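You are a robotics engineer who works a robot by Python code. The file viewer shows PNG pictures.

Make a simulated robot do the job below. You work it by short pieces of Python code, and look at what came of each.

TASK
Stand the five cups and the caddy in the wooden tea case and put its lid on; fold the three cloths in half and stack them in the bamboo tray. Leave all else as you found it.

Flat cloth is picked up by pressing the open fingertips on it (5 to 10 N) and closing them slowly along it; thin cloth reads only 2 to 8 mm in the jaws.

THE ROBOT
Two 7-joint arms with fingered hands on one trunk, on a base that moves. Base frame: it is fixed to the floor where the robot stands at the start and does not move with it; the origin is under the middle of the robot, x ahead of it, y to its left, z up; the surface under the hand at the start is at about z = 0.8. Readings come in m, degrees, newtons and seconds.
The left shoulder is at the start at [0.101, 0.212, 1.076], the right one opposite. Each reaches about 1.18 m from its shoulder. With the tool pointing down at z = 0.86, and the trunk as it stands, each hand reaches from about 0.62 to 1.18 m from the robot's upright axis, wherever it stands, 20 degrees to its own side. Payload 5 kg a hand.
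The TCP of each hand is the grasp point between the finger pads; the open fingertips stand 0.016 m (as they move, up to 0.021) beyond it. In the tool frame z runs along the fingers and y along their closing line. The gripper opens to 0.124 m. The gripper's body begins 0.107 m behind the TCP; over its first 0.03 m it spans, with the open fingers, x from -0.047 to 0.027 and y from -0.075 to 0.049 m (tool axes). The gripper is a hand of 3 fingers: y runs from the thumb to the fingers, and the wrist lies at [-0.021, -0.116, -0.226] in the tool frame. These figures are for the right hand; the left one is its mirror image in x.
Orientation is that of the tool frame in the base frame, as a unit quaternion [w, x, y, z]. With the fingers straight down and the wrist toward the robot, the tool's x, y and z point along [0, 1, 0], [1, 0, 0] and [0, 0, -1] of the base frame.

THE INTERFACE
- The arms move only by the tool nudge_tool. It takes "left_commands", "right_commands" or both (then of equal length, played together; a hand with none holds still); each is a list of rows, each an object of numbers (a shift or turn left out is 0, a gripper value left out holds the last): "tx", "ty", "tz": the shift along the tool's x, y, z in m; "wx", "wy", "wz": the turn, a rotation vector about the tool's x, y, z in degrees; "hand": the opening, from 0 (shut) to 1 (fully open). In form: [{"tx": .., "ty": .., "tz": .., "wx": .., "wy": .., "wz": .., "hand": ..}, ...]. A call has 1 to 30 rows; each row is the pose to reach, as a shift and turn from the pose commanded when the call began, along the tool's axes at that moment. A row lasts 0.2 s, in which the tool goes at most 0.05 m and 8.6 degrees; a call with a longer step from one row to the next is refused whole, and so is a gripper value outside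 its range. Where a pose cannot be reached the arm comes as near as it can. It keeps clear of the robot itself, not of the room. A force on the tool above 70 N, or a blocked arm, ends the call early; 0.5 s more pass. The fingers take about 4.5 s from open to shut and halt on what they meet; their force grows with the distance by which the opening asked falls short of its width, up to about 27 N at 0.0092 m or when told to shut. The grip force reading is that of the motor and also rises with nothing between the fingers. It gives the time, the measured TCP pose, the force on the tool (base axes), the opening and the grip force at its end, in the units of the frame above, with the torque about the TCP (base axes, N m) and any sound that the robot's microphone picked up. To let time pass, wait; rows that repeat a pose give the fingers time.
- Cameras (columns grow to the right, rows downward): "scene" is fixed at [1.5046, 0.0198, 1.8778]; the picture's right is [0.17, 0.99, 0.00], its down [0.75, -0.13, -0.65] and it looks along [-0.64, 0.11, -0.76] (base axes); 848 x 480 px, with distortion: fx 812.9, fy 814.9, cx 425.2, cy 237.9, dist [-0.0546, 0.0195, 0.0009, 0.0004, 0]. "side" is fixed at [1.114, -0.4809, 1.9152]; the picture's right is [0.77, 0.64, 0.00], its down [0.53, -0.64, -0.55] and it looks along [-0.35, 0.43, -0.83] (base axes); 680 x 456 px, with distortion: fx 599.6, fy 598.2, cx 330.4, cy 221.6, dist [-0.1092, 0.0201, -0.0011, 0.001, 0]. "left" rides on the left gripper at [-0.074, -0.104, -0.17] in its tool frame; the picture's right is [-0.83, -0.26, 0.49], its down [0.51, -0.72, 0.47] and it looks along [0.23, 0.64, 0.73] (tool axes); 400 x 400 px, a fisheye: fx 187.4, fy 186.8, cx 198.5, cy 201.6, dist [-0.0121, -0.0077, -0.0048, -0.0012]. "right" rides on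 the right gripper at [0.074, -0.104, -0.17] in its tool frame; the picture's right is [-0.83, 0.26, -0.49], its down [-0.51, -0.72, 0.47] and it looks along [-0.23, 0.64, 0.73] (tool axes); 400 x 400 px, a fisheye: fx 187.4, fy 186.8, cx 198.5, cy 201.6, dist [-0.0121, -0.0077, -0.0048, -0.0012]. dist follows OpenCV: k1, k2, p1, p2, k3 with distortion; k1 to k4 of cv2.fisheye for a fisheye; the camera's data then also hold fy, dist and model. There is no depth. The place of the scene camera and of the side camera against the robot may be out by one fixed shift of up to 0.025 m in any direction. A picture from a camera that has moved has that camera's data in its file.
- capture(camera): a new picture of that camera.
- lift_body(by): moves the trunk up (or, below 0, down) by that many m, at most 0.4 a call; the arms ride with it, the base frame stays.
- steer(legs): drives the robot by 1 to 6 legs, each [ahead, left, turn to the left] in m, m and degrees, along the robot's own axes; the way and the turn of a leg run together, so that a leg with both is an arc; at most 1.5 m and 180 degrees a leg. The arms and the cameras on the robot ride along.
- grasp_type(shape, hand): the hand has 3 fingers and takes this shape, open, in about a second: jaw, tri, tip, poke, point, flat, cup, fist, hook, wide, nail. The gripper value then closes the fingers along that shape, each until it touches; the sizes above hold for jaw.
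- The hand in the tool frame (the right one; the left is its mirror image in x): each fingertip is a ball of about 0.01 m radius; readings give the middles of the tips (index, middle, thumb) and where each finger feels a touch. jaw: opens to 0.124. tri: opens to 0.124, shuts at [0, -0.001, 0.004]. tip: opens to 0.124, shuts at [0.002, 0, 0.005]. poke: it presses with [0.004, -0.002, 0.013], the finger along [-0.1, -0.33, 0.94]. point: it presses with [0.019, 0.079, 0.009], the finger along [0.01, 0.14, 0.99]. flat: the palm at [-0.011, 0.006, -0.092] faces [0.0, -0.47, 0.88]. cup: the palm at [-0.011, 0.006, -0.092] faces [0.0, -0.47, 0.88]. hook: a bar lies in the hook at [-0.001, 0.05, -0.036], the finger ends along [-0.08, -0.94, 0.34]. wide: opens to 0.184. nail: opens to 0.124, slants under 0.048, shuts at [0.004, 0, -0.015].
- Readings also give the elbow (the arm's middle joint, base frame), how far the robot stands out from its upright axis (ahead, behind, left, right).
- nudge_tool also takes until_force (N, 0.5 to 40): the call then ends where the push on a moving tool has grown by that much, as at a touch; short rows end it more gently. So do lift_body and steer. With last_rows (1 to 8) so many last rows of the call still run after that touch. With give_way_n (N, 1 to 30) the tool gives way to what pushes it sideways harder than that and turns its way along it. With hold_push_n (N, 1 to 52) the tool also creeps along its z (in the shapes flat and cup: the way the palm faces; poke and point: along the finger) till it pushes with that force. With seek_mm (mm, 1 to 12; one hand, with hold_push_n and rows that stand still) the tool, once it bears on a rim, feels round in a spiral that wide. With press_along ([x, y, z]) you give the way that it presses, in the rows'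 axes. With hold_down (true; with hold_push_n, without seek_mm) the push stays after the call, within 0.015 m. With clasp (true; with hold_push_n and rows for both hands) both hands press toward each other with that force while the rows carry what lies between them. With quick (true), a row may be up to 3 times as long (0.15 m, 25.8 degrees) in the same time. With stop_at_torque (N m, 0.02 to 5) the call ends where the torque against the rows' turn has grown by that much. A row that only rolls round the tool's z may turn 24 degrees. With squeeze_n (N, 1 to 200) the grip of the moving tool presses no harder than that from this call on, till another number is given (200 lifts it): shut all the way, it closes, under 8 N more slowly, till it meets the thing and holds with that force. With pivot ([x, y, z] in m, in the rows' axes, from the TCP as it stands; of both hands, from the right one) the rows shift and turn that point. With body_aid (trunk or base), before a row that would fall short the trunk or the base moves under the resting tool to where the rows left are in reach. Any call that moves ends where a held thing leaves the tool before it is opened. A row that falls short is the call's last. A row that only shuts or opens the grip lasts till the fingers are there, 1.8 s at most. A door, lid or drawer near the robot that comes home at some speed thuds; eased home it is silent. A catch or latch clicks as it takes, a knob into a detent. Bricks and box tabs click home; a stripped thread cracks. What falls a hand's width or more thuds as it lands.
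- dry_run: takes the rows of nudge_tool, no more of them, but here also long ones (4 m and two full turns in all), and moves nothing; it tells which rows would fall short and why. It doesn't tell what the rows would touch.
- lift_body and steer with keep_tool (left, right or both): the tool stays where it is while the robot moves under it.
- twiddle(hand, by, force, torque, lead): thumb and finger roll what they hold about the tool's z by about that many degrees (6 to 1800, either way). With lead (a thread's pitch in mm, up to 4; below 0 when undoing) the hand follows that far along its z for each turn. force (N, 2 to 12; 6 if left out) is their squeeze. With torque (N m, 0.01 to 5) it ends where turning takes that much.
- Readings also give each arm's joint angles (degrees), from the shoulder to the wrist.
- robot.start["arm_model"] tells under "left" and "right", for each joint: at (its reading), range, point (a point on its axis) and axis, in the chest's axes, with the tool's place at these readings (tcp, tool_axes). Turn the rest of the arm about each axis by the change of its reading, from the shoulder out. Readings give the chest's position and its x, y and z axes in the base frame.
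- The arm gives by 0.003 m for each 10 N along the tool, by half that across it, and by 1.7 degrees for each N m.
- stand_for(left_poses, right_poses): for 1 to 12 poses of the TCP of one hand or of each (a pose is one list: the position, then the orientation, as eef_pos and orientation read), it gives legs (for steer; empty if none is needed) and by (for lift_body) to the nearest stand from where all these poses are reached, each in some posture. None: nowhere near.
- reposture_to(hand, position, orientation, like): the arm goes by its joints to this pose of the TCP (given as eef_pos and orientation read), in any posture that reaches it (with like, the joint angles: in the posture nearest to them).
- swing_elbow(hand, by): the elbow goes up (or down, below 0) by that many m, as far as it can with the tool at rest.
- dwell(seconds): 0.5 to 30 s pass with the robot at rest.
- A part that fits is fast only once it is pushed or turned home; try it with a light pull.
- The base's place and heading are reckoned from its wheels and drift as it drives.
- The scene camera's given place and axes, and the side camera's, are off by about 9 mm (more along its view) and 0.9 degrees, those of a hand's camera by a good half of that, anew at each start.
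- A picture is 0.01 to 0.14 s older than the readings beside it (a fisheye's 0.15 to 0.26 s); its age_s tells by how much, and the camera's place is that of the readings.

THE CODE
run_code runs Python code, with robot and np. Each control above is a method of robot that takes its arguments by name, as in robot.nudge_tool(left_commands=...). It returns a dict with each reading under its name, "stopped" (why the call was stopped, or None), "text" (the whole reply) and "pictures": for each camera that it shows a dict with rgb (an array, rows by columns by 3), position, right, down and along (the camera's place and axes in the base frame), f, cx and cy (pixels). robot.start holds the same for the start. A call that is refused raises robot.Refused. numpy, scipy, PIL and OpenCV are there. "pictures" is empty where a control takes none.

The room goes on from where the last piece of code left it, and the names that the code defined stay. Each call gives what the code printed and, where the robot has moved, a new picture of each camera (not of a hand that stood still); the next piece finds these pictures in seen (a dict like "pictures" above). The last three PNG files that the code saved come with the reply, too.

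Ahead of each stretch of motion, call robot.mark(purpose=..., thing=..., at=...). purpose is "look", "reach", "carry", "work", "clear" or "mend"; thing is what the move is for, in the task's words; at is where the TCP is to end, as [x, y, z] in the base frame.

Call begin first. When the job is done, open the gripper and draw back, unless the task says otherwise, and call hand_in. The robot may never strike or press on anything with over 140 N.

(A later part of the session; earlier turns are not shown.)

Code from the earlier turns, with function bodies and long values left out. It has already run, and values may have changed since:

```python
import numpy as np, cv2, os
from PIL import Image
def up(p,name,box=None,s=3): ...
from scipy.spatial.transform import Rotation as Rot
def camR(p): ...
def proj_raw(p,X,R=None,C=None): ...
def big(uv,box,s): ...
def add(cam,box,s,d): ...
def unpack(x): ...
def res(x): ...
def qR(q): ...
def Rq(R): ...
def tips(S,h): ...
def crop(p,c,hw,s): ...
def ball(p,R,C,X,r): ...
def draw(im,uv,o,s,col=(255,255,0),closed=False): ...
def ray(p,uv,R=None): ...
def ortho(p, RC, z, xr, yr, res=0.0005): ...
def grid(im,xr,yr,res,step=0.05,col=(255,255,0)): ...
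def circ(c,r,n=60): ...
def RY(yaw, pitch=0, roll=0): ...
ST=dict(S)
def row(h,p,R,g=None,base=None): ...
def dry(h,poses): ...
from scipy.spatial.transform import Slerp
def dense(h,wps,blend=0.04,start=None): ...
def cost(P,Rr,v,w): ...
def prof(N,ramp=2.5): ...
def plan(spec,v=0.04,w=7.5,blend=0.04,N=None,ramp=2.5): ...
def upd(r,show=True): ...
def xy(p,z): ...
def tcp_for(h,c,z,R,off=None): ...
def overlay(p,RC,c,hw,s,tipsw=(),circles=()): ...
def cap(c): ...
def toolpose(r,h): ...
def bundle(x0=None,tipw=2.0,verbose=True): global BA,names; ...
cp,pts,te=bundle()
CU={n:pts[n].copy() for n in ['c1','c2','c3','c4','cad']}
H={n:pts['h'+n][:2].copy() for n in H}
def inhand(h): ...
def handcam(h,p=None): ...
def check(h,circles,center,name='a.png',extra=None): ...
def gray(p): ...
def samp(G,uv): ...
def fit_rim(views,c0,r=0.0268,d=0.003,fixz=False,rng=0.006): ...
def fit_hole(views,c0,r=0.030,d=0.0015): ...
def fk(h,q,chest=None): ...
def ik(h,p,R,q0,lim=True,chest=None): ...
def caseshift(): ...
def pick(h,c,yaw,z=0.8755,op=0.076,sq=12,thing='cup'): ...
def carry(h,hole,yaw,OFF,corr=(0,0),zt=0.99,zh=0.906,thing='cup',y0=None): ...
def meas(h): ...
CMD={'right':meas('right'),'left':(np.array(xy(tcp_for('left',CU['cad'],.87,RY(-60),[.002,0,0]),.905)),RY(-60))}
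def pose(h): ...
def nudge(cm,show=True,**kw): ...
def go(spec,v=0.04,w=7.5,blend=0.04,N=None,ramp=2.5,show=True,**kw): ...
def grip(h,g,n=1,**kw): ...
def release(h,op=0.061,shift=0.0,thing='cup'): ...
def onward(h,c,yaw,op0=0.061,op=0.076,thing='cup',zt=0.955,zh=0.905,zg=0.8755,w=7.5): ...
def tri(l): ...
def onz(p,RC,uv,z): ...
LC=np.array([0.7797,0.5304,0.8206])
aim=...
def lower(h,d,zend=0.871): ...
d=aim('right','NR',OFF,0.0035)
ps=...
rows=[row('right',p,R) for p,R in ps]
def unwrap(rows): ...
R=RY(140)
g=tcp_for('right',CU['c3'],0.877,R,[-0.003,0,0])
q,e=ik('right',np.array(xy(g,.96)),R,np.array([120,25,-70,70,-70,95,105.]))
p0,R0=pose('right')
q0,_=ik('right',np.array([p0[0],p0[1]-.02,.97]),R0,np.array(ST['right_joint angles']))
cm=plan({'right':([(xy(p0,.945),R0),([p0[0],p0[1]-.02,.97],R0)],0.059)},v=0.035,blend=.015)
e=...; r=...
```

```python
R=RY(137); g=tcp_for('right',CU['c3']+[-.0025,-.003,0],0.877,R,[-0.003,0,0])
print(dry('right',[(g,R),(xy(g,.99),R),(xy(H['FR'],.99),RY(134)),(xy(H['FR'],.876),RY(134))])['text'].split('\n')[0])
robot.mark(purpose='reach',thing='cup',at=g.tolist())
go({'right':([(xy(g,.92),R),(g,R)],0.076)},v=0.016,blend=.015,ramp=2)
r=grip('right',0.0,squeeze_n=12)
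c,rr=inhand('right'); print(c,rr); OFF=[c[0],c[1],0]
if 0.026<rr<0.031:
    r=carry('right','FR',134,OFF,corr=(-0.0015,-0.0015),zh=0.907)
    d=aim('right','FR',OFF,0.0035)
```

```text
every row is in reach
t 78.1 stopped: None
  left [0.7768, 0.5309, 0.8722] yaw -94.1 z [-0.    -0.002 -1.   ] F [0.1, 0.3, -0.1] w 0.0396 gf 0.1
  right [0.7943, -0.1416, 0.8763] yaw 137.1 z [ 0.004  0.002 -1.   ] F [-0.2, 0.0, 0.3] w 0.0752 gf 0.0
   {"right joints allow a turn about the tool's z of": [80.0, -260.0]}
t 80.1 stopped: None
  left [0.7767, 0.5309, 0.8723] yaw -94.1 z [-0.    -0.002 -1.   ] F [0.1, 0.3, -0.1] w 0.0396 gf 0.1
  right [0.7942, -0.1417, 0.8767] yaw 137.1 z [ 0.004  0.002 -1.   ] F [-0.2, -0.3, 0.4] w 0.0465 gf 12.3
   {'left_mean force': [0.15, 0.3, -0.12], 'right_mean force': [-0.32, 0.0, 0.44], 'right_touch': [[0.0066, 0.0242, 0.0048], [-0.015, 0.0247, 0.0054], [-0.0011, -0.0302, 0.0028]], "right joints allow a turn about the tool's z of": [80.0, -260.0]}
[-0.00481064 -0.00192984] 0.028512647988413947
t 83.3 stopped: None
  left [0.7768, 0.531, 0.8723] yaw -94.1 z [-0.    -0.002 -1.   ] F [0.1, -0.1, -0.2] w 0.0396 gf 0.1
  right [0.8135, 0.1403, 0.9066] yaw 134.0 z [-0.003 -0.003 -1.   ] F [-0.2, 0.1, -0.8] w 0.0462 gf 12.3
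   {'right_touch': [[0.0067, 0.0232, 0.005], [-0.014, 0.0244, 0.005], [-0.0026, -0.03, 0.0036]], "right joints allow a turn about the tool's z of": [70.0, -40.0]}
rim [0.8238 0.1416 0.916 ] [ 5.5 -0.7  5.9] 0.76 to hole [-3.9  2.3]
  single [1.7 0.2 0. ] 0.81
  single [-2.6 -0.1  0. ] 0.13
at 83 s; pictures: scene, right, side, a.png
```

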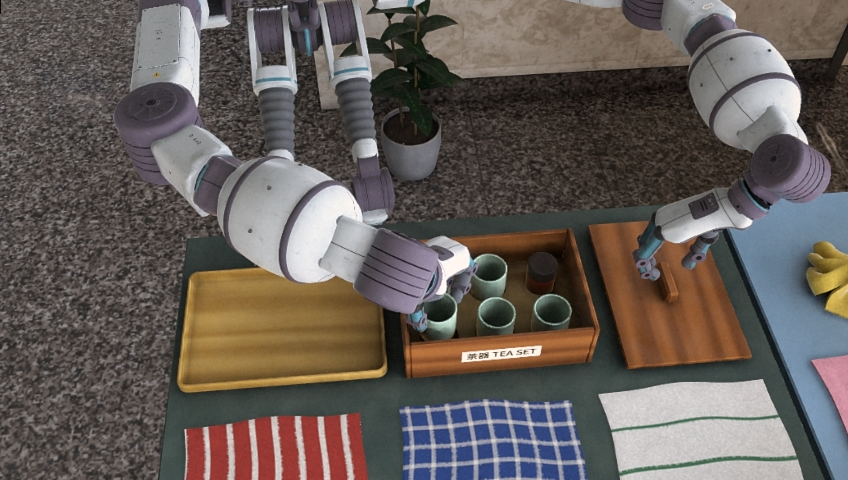

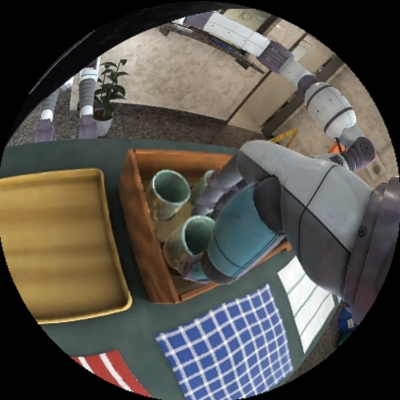

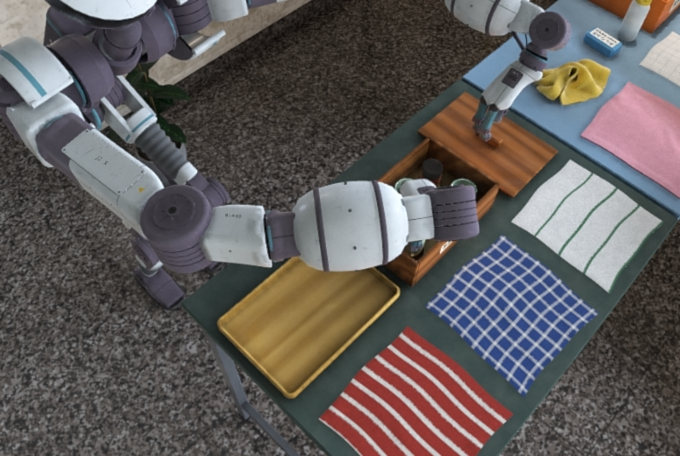

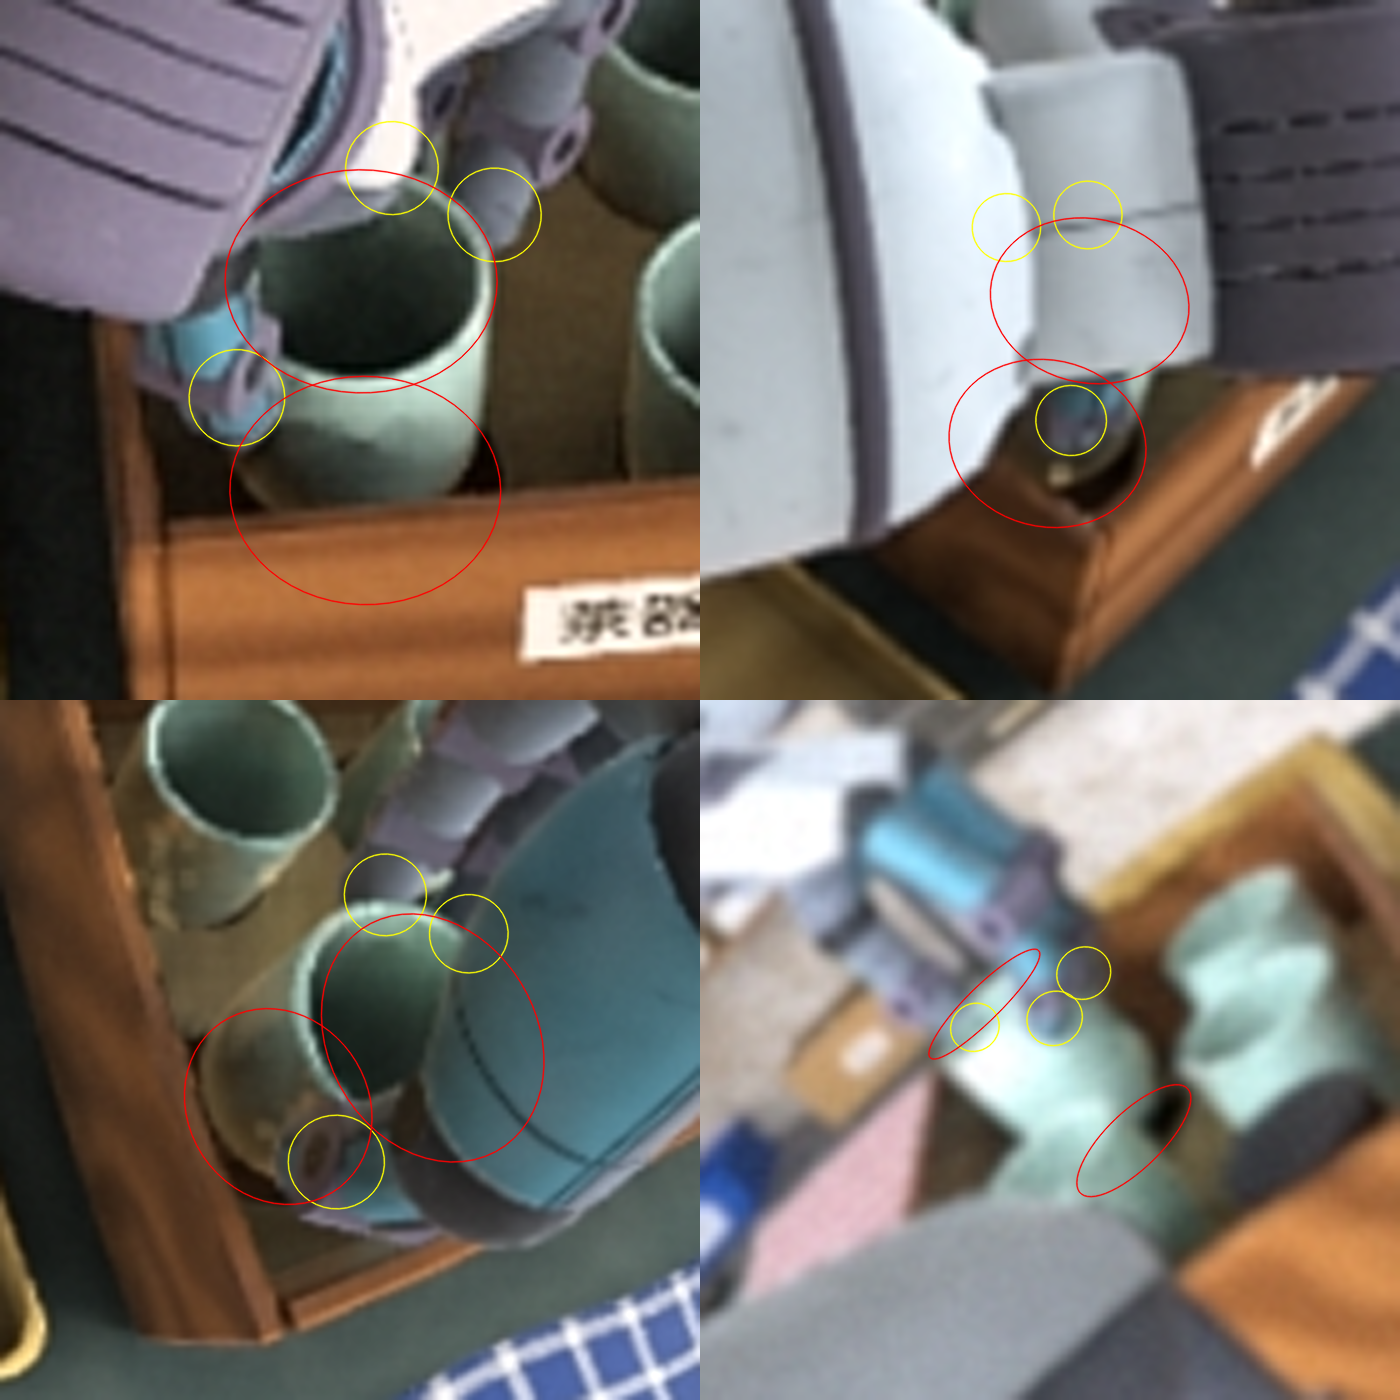

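```python
r=lower('right',(0.0003,0.0013))
if r['stopped'] and ST['right_eef_pos'][2]<0.881:
    release('right',0.058)
print(ST['right_joint angles'])
```

```text
t 85.4 stopped: stopped in row 7 (right hand): the force on the tool changed by as much as was asked; the commanded pose now lies on the row's line, as far along as the tool got
  left [0.7768, 0.531, 0.8721] yaw -94.1 z [-0.    -0.002 -1.   ] F [0.1, -0.1, 0.2] w 0.0396 gf 0.0
  right [0.8132, 0.1419, 0.8784] yaw 134.0 z [-0.003 -0.003 -1.   ] F [0.0, 0.1, -1.0] w 0.0462 gf 12.0
   {'right_touch': [[0.0065, 0.0232, 0.0053], [-0.0137, 0.0256, 0.0047], [-0.0016, -0.0307, 0.0038]], "right joints allow a turn about the tool's z of": [70.0, -40.0], 'stopped in row 7 (right hand)': "the force on the tool changed by as much as was asked; the commanded pose now lies on the row's line, as far along as the tool got"}
t 86.9 stopped: None
  left [0.7766, 0.531, 0.8722] yaw -94.1 z [-0.    -0.002 -1.   ] F [0.0, 0.0, -0.1] w 0.0396 gf 0.0
  right [0.8139, 0.1422, 0.8782] yaw 134.0 z [-0.003 -0.003 -1.   ] F [-0.7, 1.5, 0.0] w 0.0601 gf 0.1
   {'left_mean force': [0.07, 0.01, -0.02], 'right_mean force': [-0.71, 0.84, 0.07], 'right_touch': [None, None, [0.0094, -0.0611, -0.0187]], "right joints allow a turn about the tool's z of": [70.0, -40.0]}
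[127.1, 5.3, -87.0, 51.8, -54.5, 91.0, 93.7]
at 87 s; pictures: scene, right, side
```

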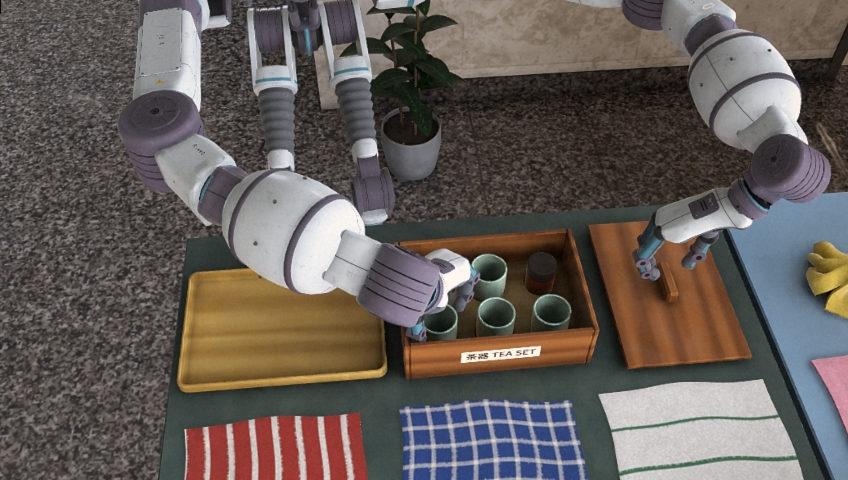

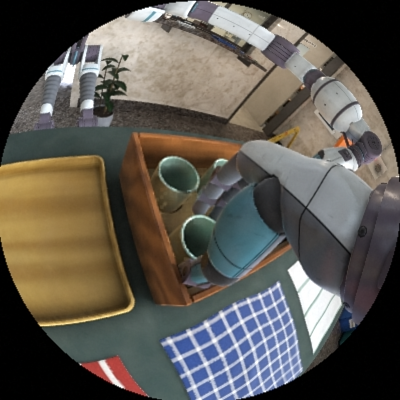

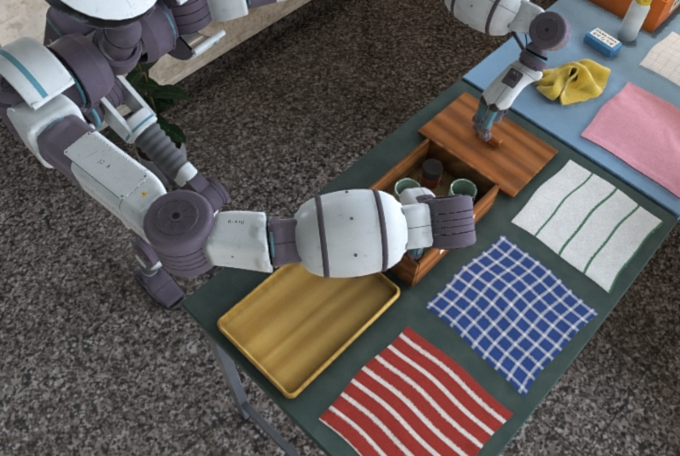

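```python
p0,R0=pose('right')
robot.mark(purpose='clear',thing='cup',at=[p0[0],p0[1]-.02,.975])
r=go({'right':([(xy(p0+[-.001,.001,0],.945),R0),([p0[0],p0[1]-.02,.975],R0)],None)},v=0.035,blend=.015)
tg=np.array([0.915,-0.228,0.955]); R=RY(0)
q,e=ik('right',tg,R,np.array([110,35,-55,85,-118,85,-135.])); print(q.round(0),e)
q0=np.array(ST['right_joint angles'])
lo=min(fk('right',q0*(1-t)+q*t)[0][2] for t in np.linspace(0,1,15)); 
for t in np.linspace(0,1,9):
    a,b,_=fk('right',q0*(1-t)+q*t); print(a.round(3),b[:,2].round(2))
V=[(cap(c),cp[c]) for c in ('scene',)]
c_,s=fit_rim(V,xy(H['FR'],.881),fixz=True); print('FR cup',c_.round(4),s, caseshift())
```

```text
t 88.4 stopped: None
  left [0.7767, 0.531, 0.8721] yaw -94.1 z [-0.    -0.002 -1.   ] F [0.0, 0.2, 0.0] w 0.0396 gf 0.2
  right [0.8136, 0.1217, 0.9742] yaw 134.0 z [-0.002 -0.001 -1.   ] F [-0.2, 0.2, -0.1] w 0.0578 gf 0.0
   {"right joints allow a turn about the tool's z of": [70.0, -30.0]}
[ 114.   41.  -57.   89. -126.   85. -141.] 7.807081407319984e-06
[0.813 0.122 0.974] [-0. -0. -1.]
[0.857 0.093 0.952] [ 0.27  0.21 -0.94]
[0.893 0.067 0.944] [ 0.41  0.44 -0.79]
[0.918 0.041 0.945] [ 0.39  0.65 -0.65]
[0.928 0.01  0.95 ] [ 0.25  0.78 -0.58]
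[ 0.928 -0.03   0.952] [ 0.07  0.78 -0.62]
[ 0.922 -0.083  0.95 ] [-0.07  0.64 -0.76]
[ 0.917 -0.149  0.949] [-0.1   0.37 -0.92]
[ 0.915 -0.228  0.955] [ 0. -0. -1.]
FR cup [0.8175 0.1435 0.881 ] 1.6892666275881891 [[ 0.9999  0.0106 -0.8922]
 [-0.0106  0.9999  0.9092]]
at 88 s; pictures: scene, right, side
```

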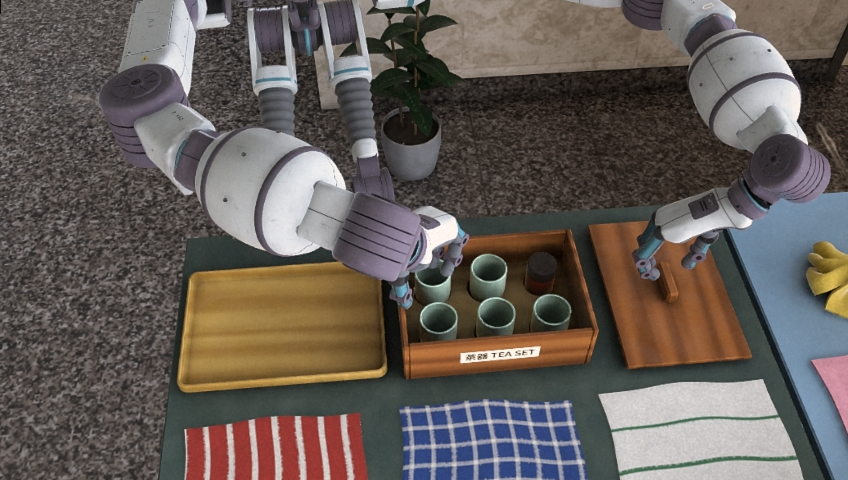

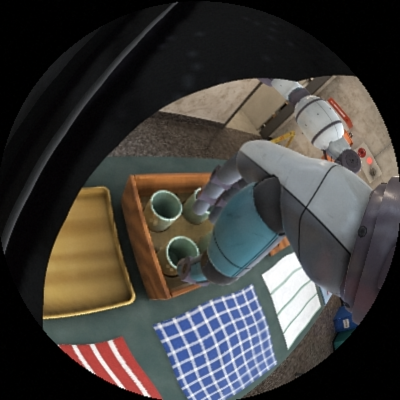

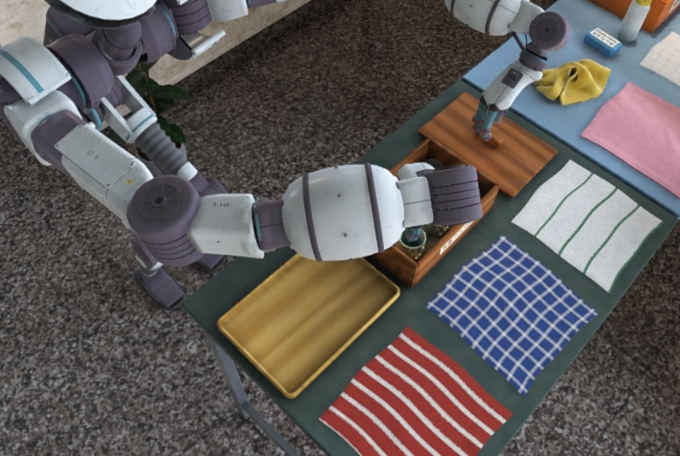

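```python
tg=np.array([0.915,-0.228,1.0]); R=RY(0)
q,e=ik('right',tg,R,np.array([118,41,-57,89,-124,88,-141.])); print(q.round(0),e)
hp=np.array([[x,y,z] for x in(-.03,.022) for y,z in((-.05,.012),(-.062,-.02),(.05,.015),(.072,-.005),(.085,-.035))])
m=9
for t in np.linspace(0,1,25):
    a,b,_=fk('right',q0*(1-t)+q*t); W=a+hp@b.T
    dx=np.maximum(np.maximum(0.67-W[:,0],W[:,0]-0.875),0); dy=np.maximum(0.085-W[:,1],0); dz=np.maximum(W[:,2]-0.897,0)
    m=min(m,np.sqrt(dx**2+dy**2+dz**2).min())
print('clearance',m)
if m>0.02:
    robot.mark(purpose='clear',thing='cup',at=tg.tolist())
    r=upd(robot.reposture_to(hand='right',position=tg.tolist(),orientation=Rq(R),like=[float(a) for a in q]))
    CMD['right']=(tg,R) if np.linalg.norm(meas('right')[0]-tg)<.003 else meas('right')
    print(ST['right_joint angles'])
P5={c:cap(c) for c in ('scene','side')}
xr=(0.65,0.91);yr=(0.06,0.41)
Image.fromarray(np.vstack([grid(ortho(P5[c],cp[c],0.897,xr,yr,.0003),xr,yr,.0003) for c in P5])).save('a.png')
```

```text
[ 117.   40.  -57.   87. -123.   88. -142.] 2.791523127547858e-06
clearance 0.025841954300174684
t 94.7 stopped: None
  left [0.7767, 0.5308, 0.8723] yaw -94.1 z [-0.    -0.002 -1.   ] F [0.2, 0.0, 0.0] w 0.0396 gf 0.0
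  right [0.9147, -0.2279, 1.0003] yaw 0.2 z [ 0.001  0.004 -1.   ] F [-0.3, 0.2, 0.3] w 0.0578 gf 0.1
[118.0, 40.5, -58.3, 87.5, -122.7, 86.9, -141.8]
at 95 s; pictures: scene, right, side, a.png
```

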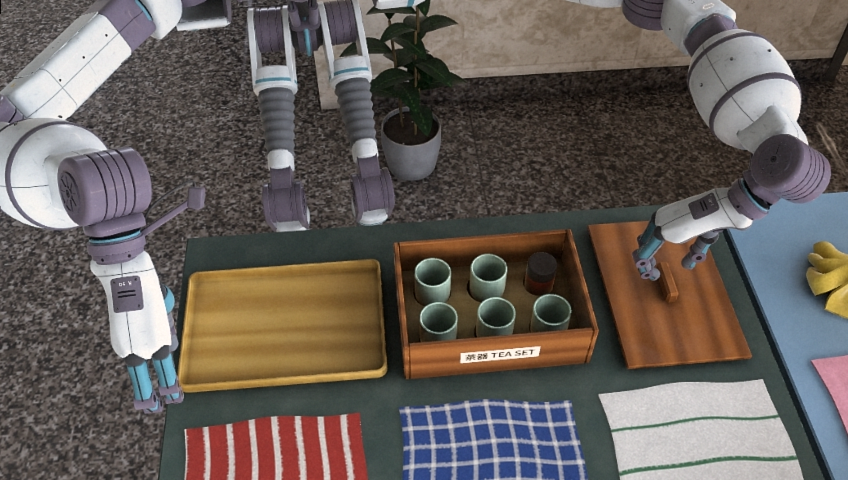

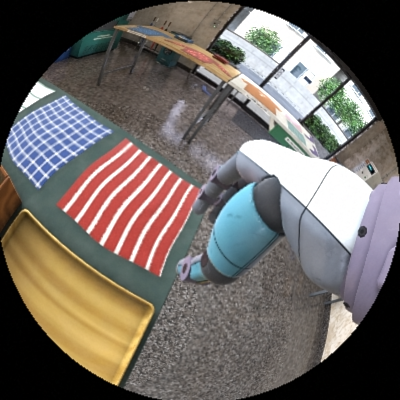

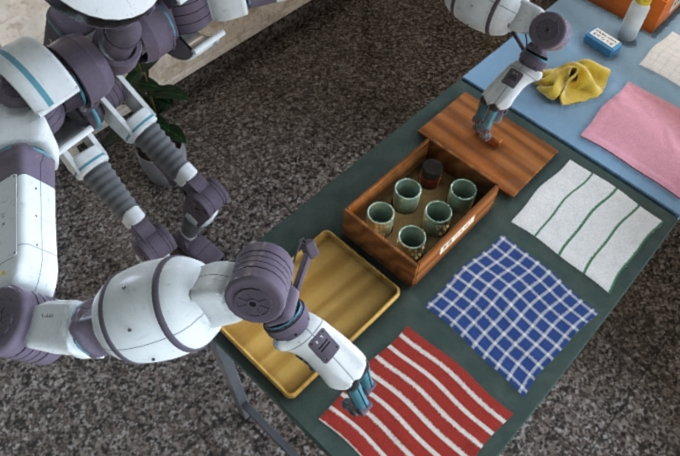

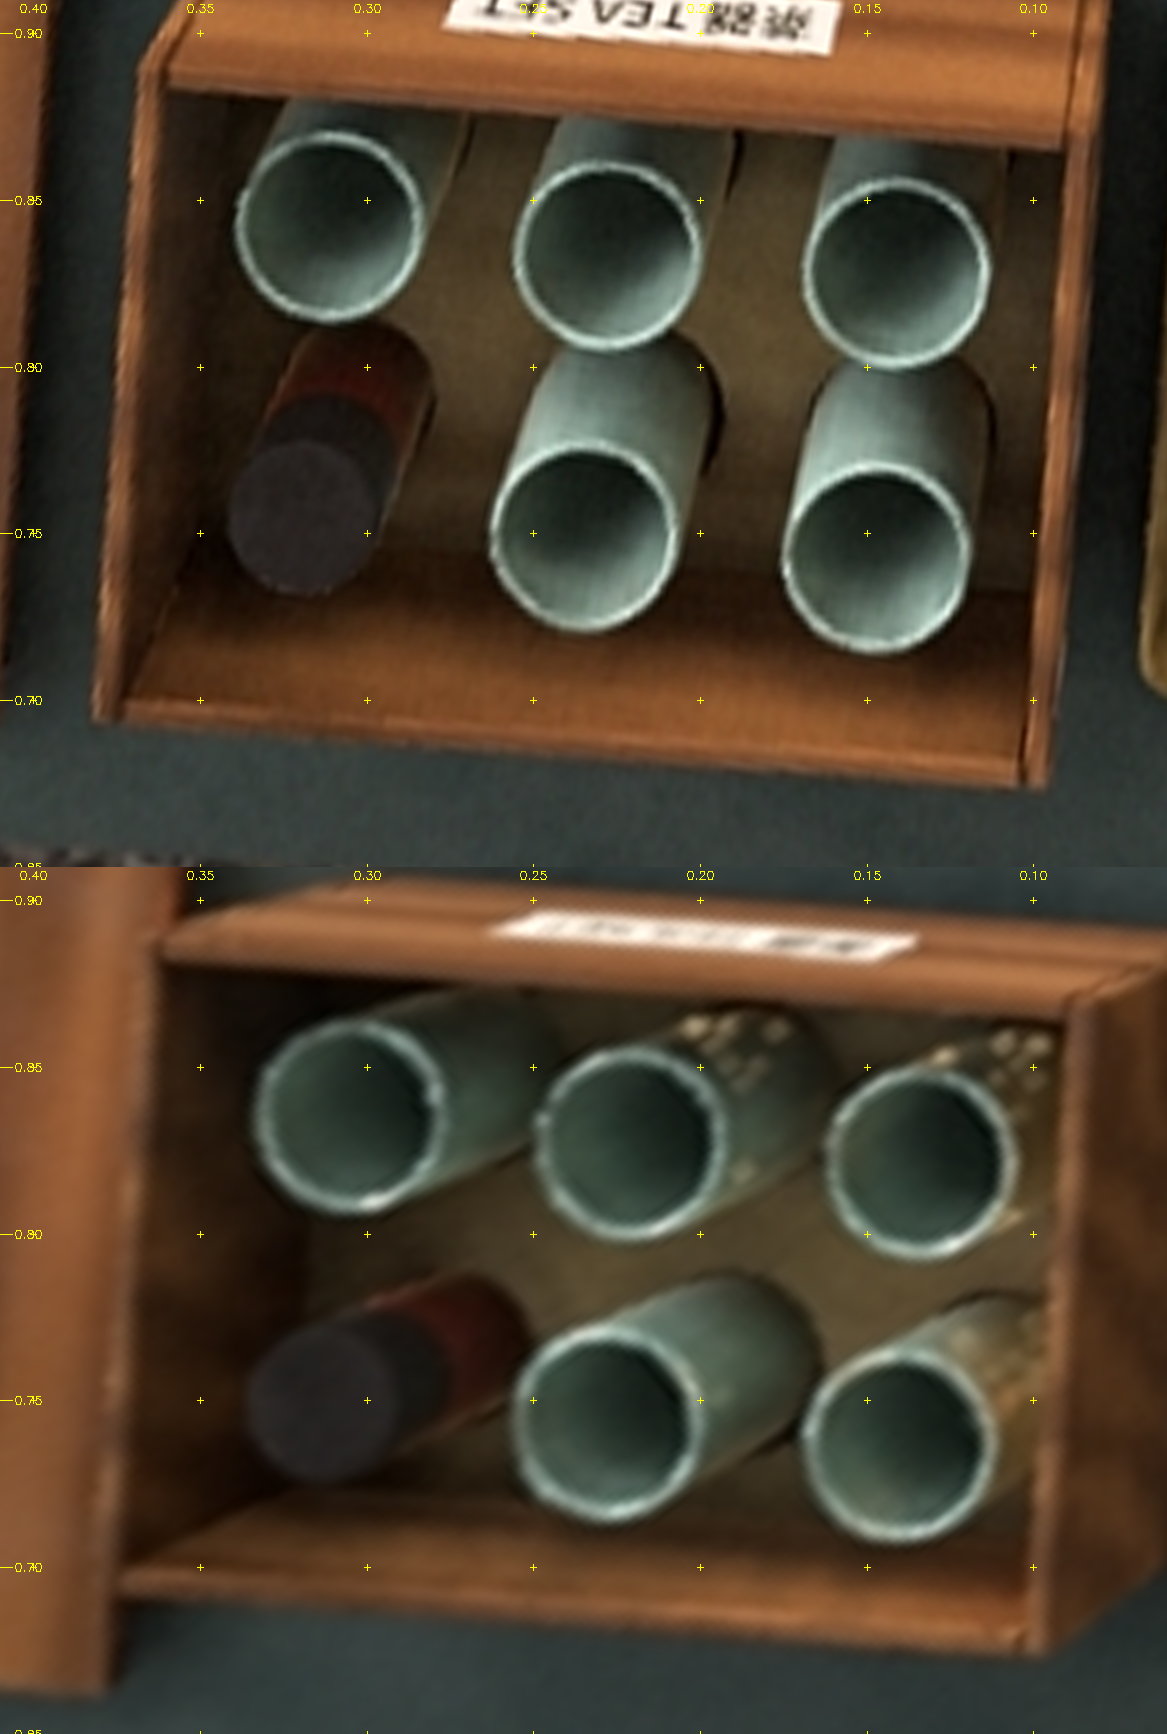

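```python
KC=np.array([0.7823,0.2324,0.897]); KY=-4.07
Rl=RY(-94.5); gl=tcp_for('left',LC+[0.001,0.0005,0],0.838,Rl,[0.002,0,0])
robot.mark(purpose='reach',thing='lid',at=gl.tolist())
r=go({'left':([(xy(gl,.862),Rl),(xy(gl,.832),Rl)],0.032)},v=0.006,blend=.004,ramp=1,until_force=2.0)
check('left',[],LC+[0,0,.02])
```

```text
t 97.2 stopped: stopped in row 8 (left hand): the force on the tool changed by as much as was asked; the commanded pose now lies on the row's line, as far along as the tool got
  left [0.7775, 0.5314, 0.8341] yaw -94.1 z [-0.    -0.002 -1.   ] F [0.1, 0.8, -0.4] w 0.0314 gf 6.4
  right [0.9149, -0.2277, 1.0001] yaw 0.2 z [ 0.001  0.004 -1.   ] F [-0.3, 0.2, 0.3] w 0.0578 gf 0.0
   {'left_touch': [None, None, [0.0002, -0.0113, 0.002]], "left joints allow a turn about the tool's z of": [80.0, -250.0], 'stopped in row 8 (left hand)': "the force on the tool changed by as much as was asked; the commanded pose now lies on the row's line, as far along as the tool got"}
at 97 s; pictures: scene, left, side, a.png
```

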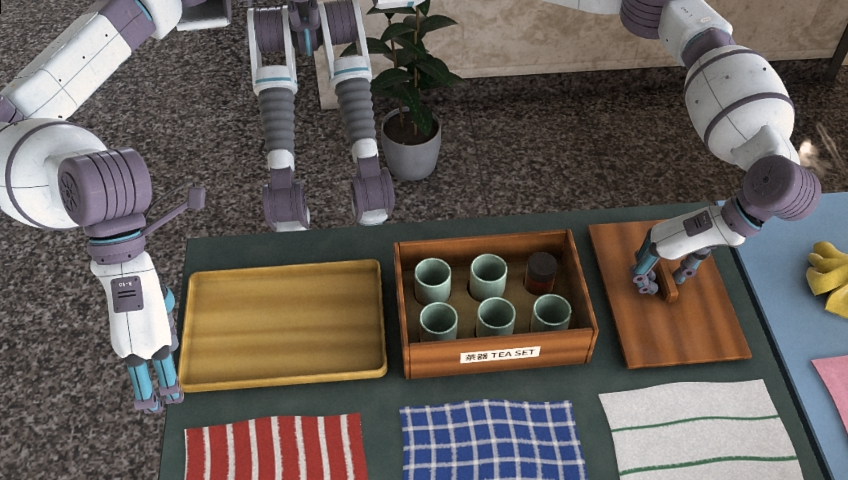

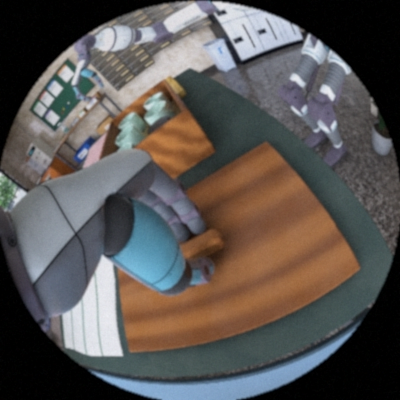

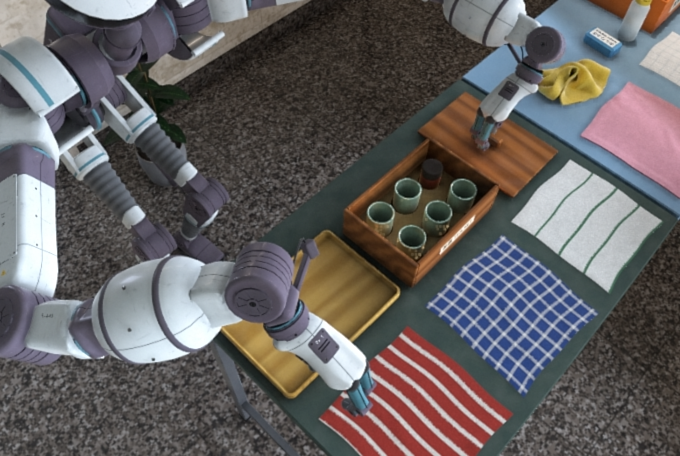

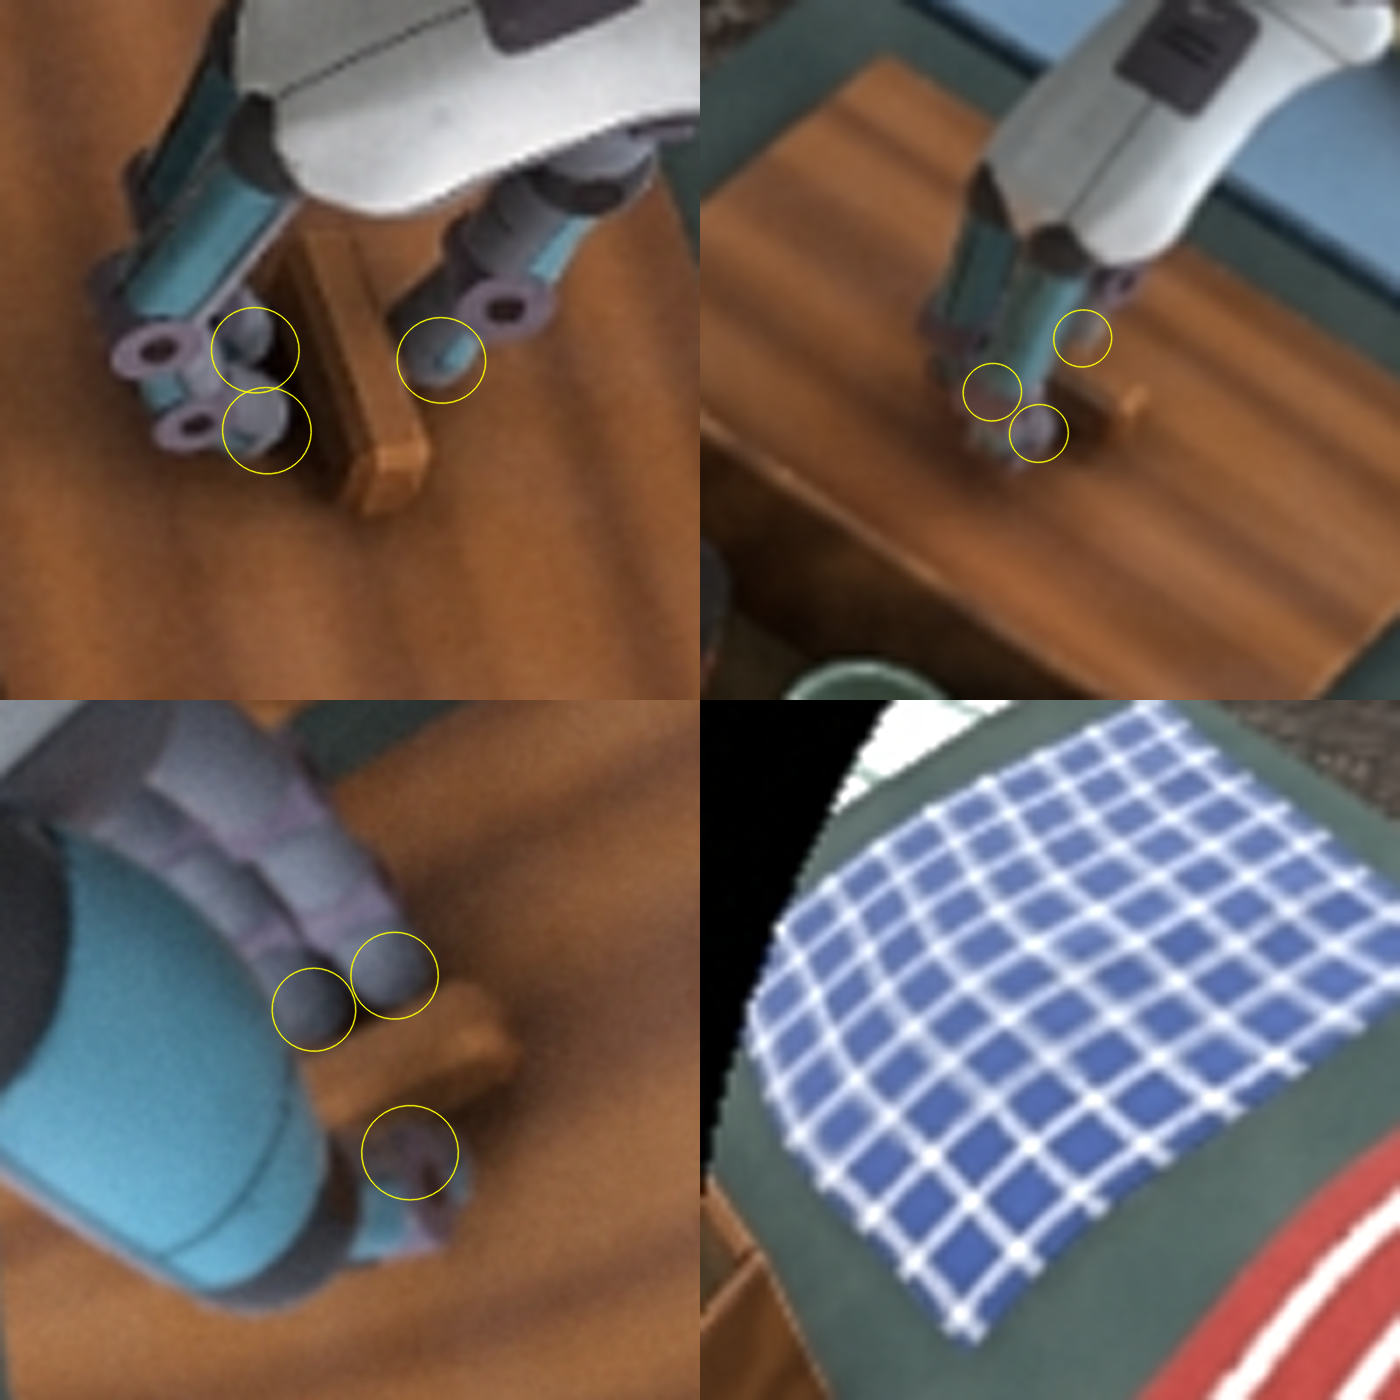

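```python
print(ST['left_fingertips'])
r=nudge({'left_commands':[dict(ty=-0.002,tz=-0.001,hand=0.0)]+[dict(ty=-0.002,tz=-0.001)]*4},squeeze_n=25)
print(ST['left_fingertips'],ST['left_torque'])
def lidcorners(c,yaw,z,a=0.287,b=0.197):
    # yaw: direction of the long side
    u=np.array([np.cos(np.radians(yaw)),np.sin(np.radians(yaw))]); v=np.array([-u[1],u[0]])
    return np.array([[*(np.array(c[:2])+i*u*a/2+j*v*b/2),z] for i,j in((-1,-1),(1,-1),(1,1),(-1,1))])
P6={c:cap(c) for c in ('scene','side')}
xr=(0.60,0.95);yr=(0.40,0.66)
ims=[]
for c in P6:
    im=grid(ortho(P6[c],cp[c],0.8206,xr,yr,.0004),xr,yr,.0004)
    q=lidcorners(LC,-4.5,0); cv2.polylines(im,[np.round(np.c_[(yr[1]-q[:,1]),(xr[1]-q[:,0])]/.0004*16).astype(np.int32)],True,(0,255,255),1,cv2.LINE_AA,4); ims.append(im)
Image.fromarray(np.hstack(ims)).save('a.png')
```

```text
[[-0.0084, 0.0208, 0.0035], [0.0142, 0.0242, 0.0043], [0.0002, -0.0213, 0.0016]]
t 98.7 stopped: None
  left [0.778, 0.5333, 0.8352] yaw -94.1 z [-0.    -0.002 -1.   ] F [-0.2, -0.1, 0.5] w 0.0172 gf 25.0
  right [0.9149, -0.2276, 1.0002] yaw 0.2 z [ 0.001  0.004 -1.   ] F [-0.3, 0.1, 0.0] w 0.0578 gf 0.0
   {'left_mean force': [0.05, -0.75, -0.12], 'left_touch': [[-0.0091, 0.0075, 0.0037], [0.016, 0.0085, 0.0041], [0.0001, -0.0116, 0.0019]], 'right_mean force': [-0.29, 0.12, 0.21], "left joints allow a turn about the tool's z of": [80.0, -250.0]}
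[[-0.0087, 0.0138, 0.004], [0.0158, 0.015, 0.0035], [-0.001, -0.0175, 0.0021]] [-0.08, 0.05, -0.01]
at 99 s; pictures: scene, left, side, a.png
```

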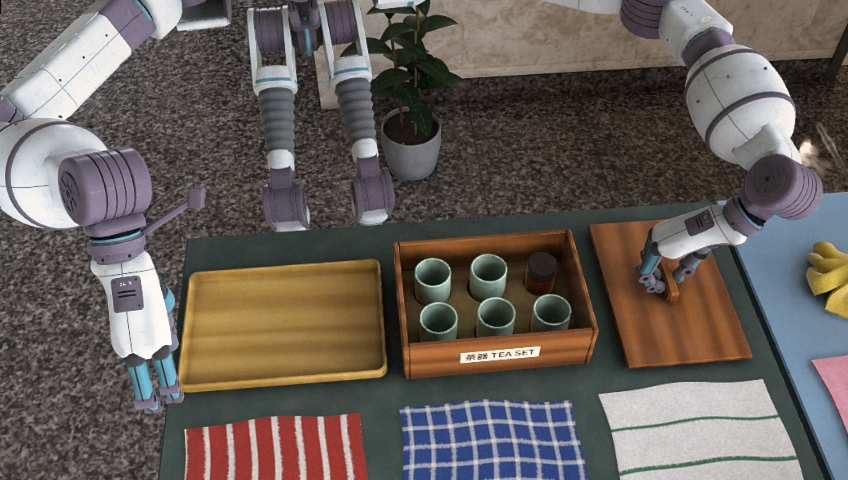

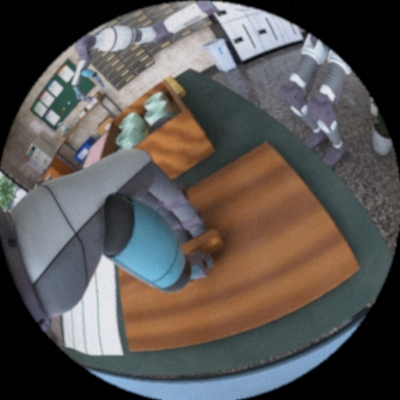

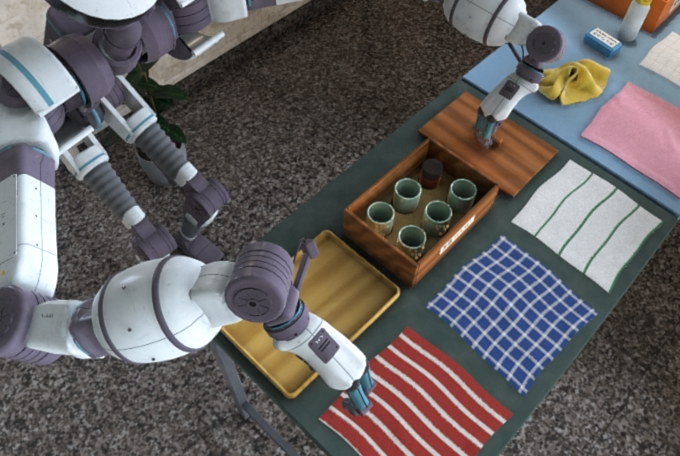

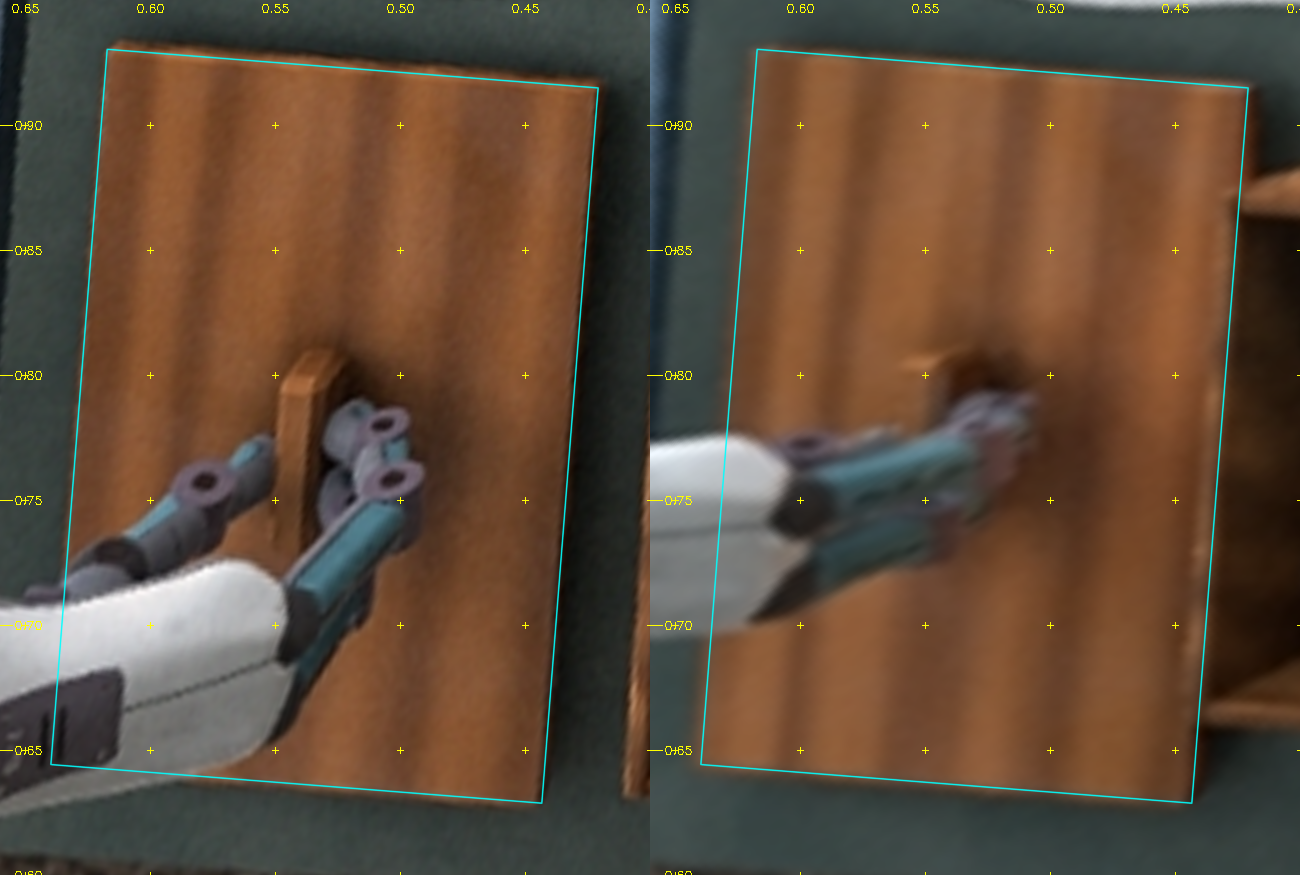

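```python
pm,Rm=meas('left'); LOFF=Rm.T@(np.array([0.7797,0.5309,0.8206])-pm); print(LOFF)
p0,R0=pose('left')
Rk=Rot.from_euler('z',90+KY+4.5,degrees=True).as_matrix()@Rm
g=np.array([KC[0],KC[1],0.919])-Rk@LOFF
robot.mark(purpose='carry',thing='lid',at=(g-[0,0,.015]).tolist())
r=go({'left':([(xy(p0,.965),R0),(xy(g,.965),Rk),(g,Rk)],None)},v=0.03,w=6.5,blend=.03,ramp=3)
print(ST['left_torque'])
def lidview(z,cen=KC,yaw=KY+90):
    xr=(0.65,0.91);yr=(0.06,0.41); ims=[]
    for c in ('scene','side'):
        im=grid(ortho(cap(c),cp[c],z,xr,yr,.0003),xr,yr,.0003)
        q=lidcorners(cen,yaw,0); cv2.polylines(im,[np.round(np.c_[(yr[1]-q[:,1]),(xr[1]-q[:,0])]/.0003*16).astype(np.int32)],True,(0,255,255),1,cv2.LINE_AA,4); ims.append(im)
    Image.fromarray(np.vstack(ims)).save('a.png')
pm,Rm=meas('left'); lc=pm+Rm@LOFF; print(lc)
lidview(lc[2])
```

```text
[0.00186729 0.00224222 0.01460465]
t 103.6 stopped: None
  left [0.7808, 0.2302, 0.9329] yaw -3.7 z [ 0.006 -0.    -1.   ] F [0.1, 0.2, -4.1] w 0.0149 gf 25.2
  right [0.9154, -0.2277, 0.9998] yaw 0.2 z [-0.     0.003 -1.   ] F [-0.1, 0.0, 0.3] w 0.0578 gf 0.1
   {'left_touch': [[-0.0076, 0.0065, 0.0046], [0.0159, 0.0061, 0.0043], [0.0002, -0.011, 0.003]], "left joints allow a turn about the tool's z of": [210.0, -130.0]}
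[-0.05, 0.0, -0.02]
[0.78324134 0.23191492 0.9183086 ]
at 104 s; pictures: scene, left, side, a.png
```

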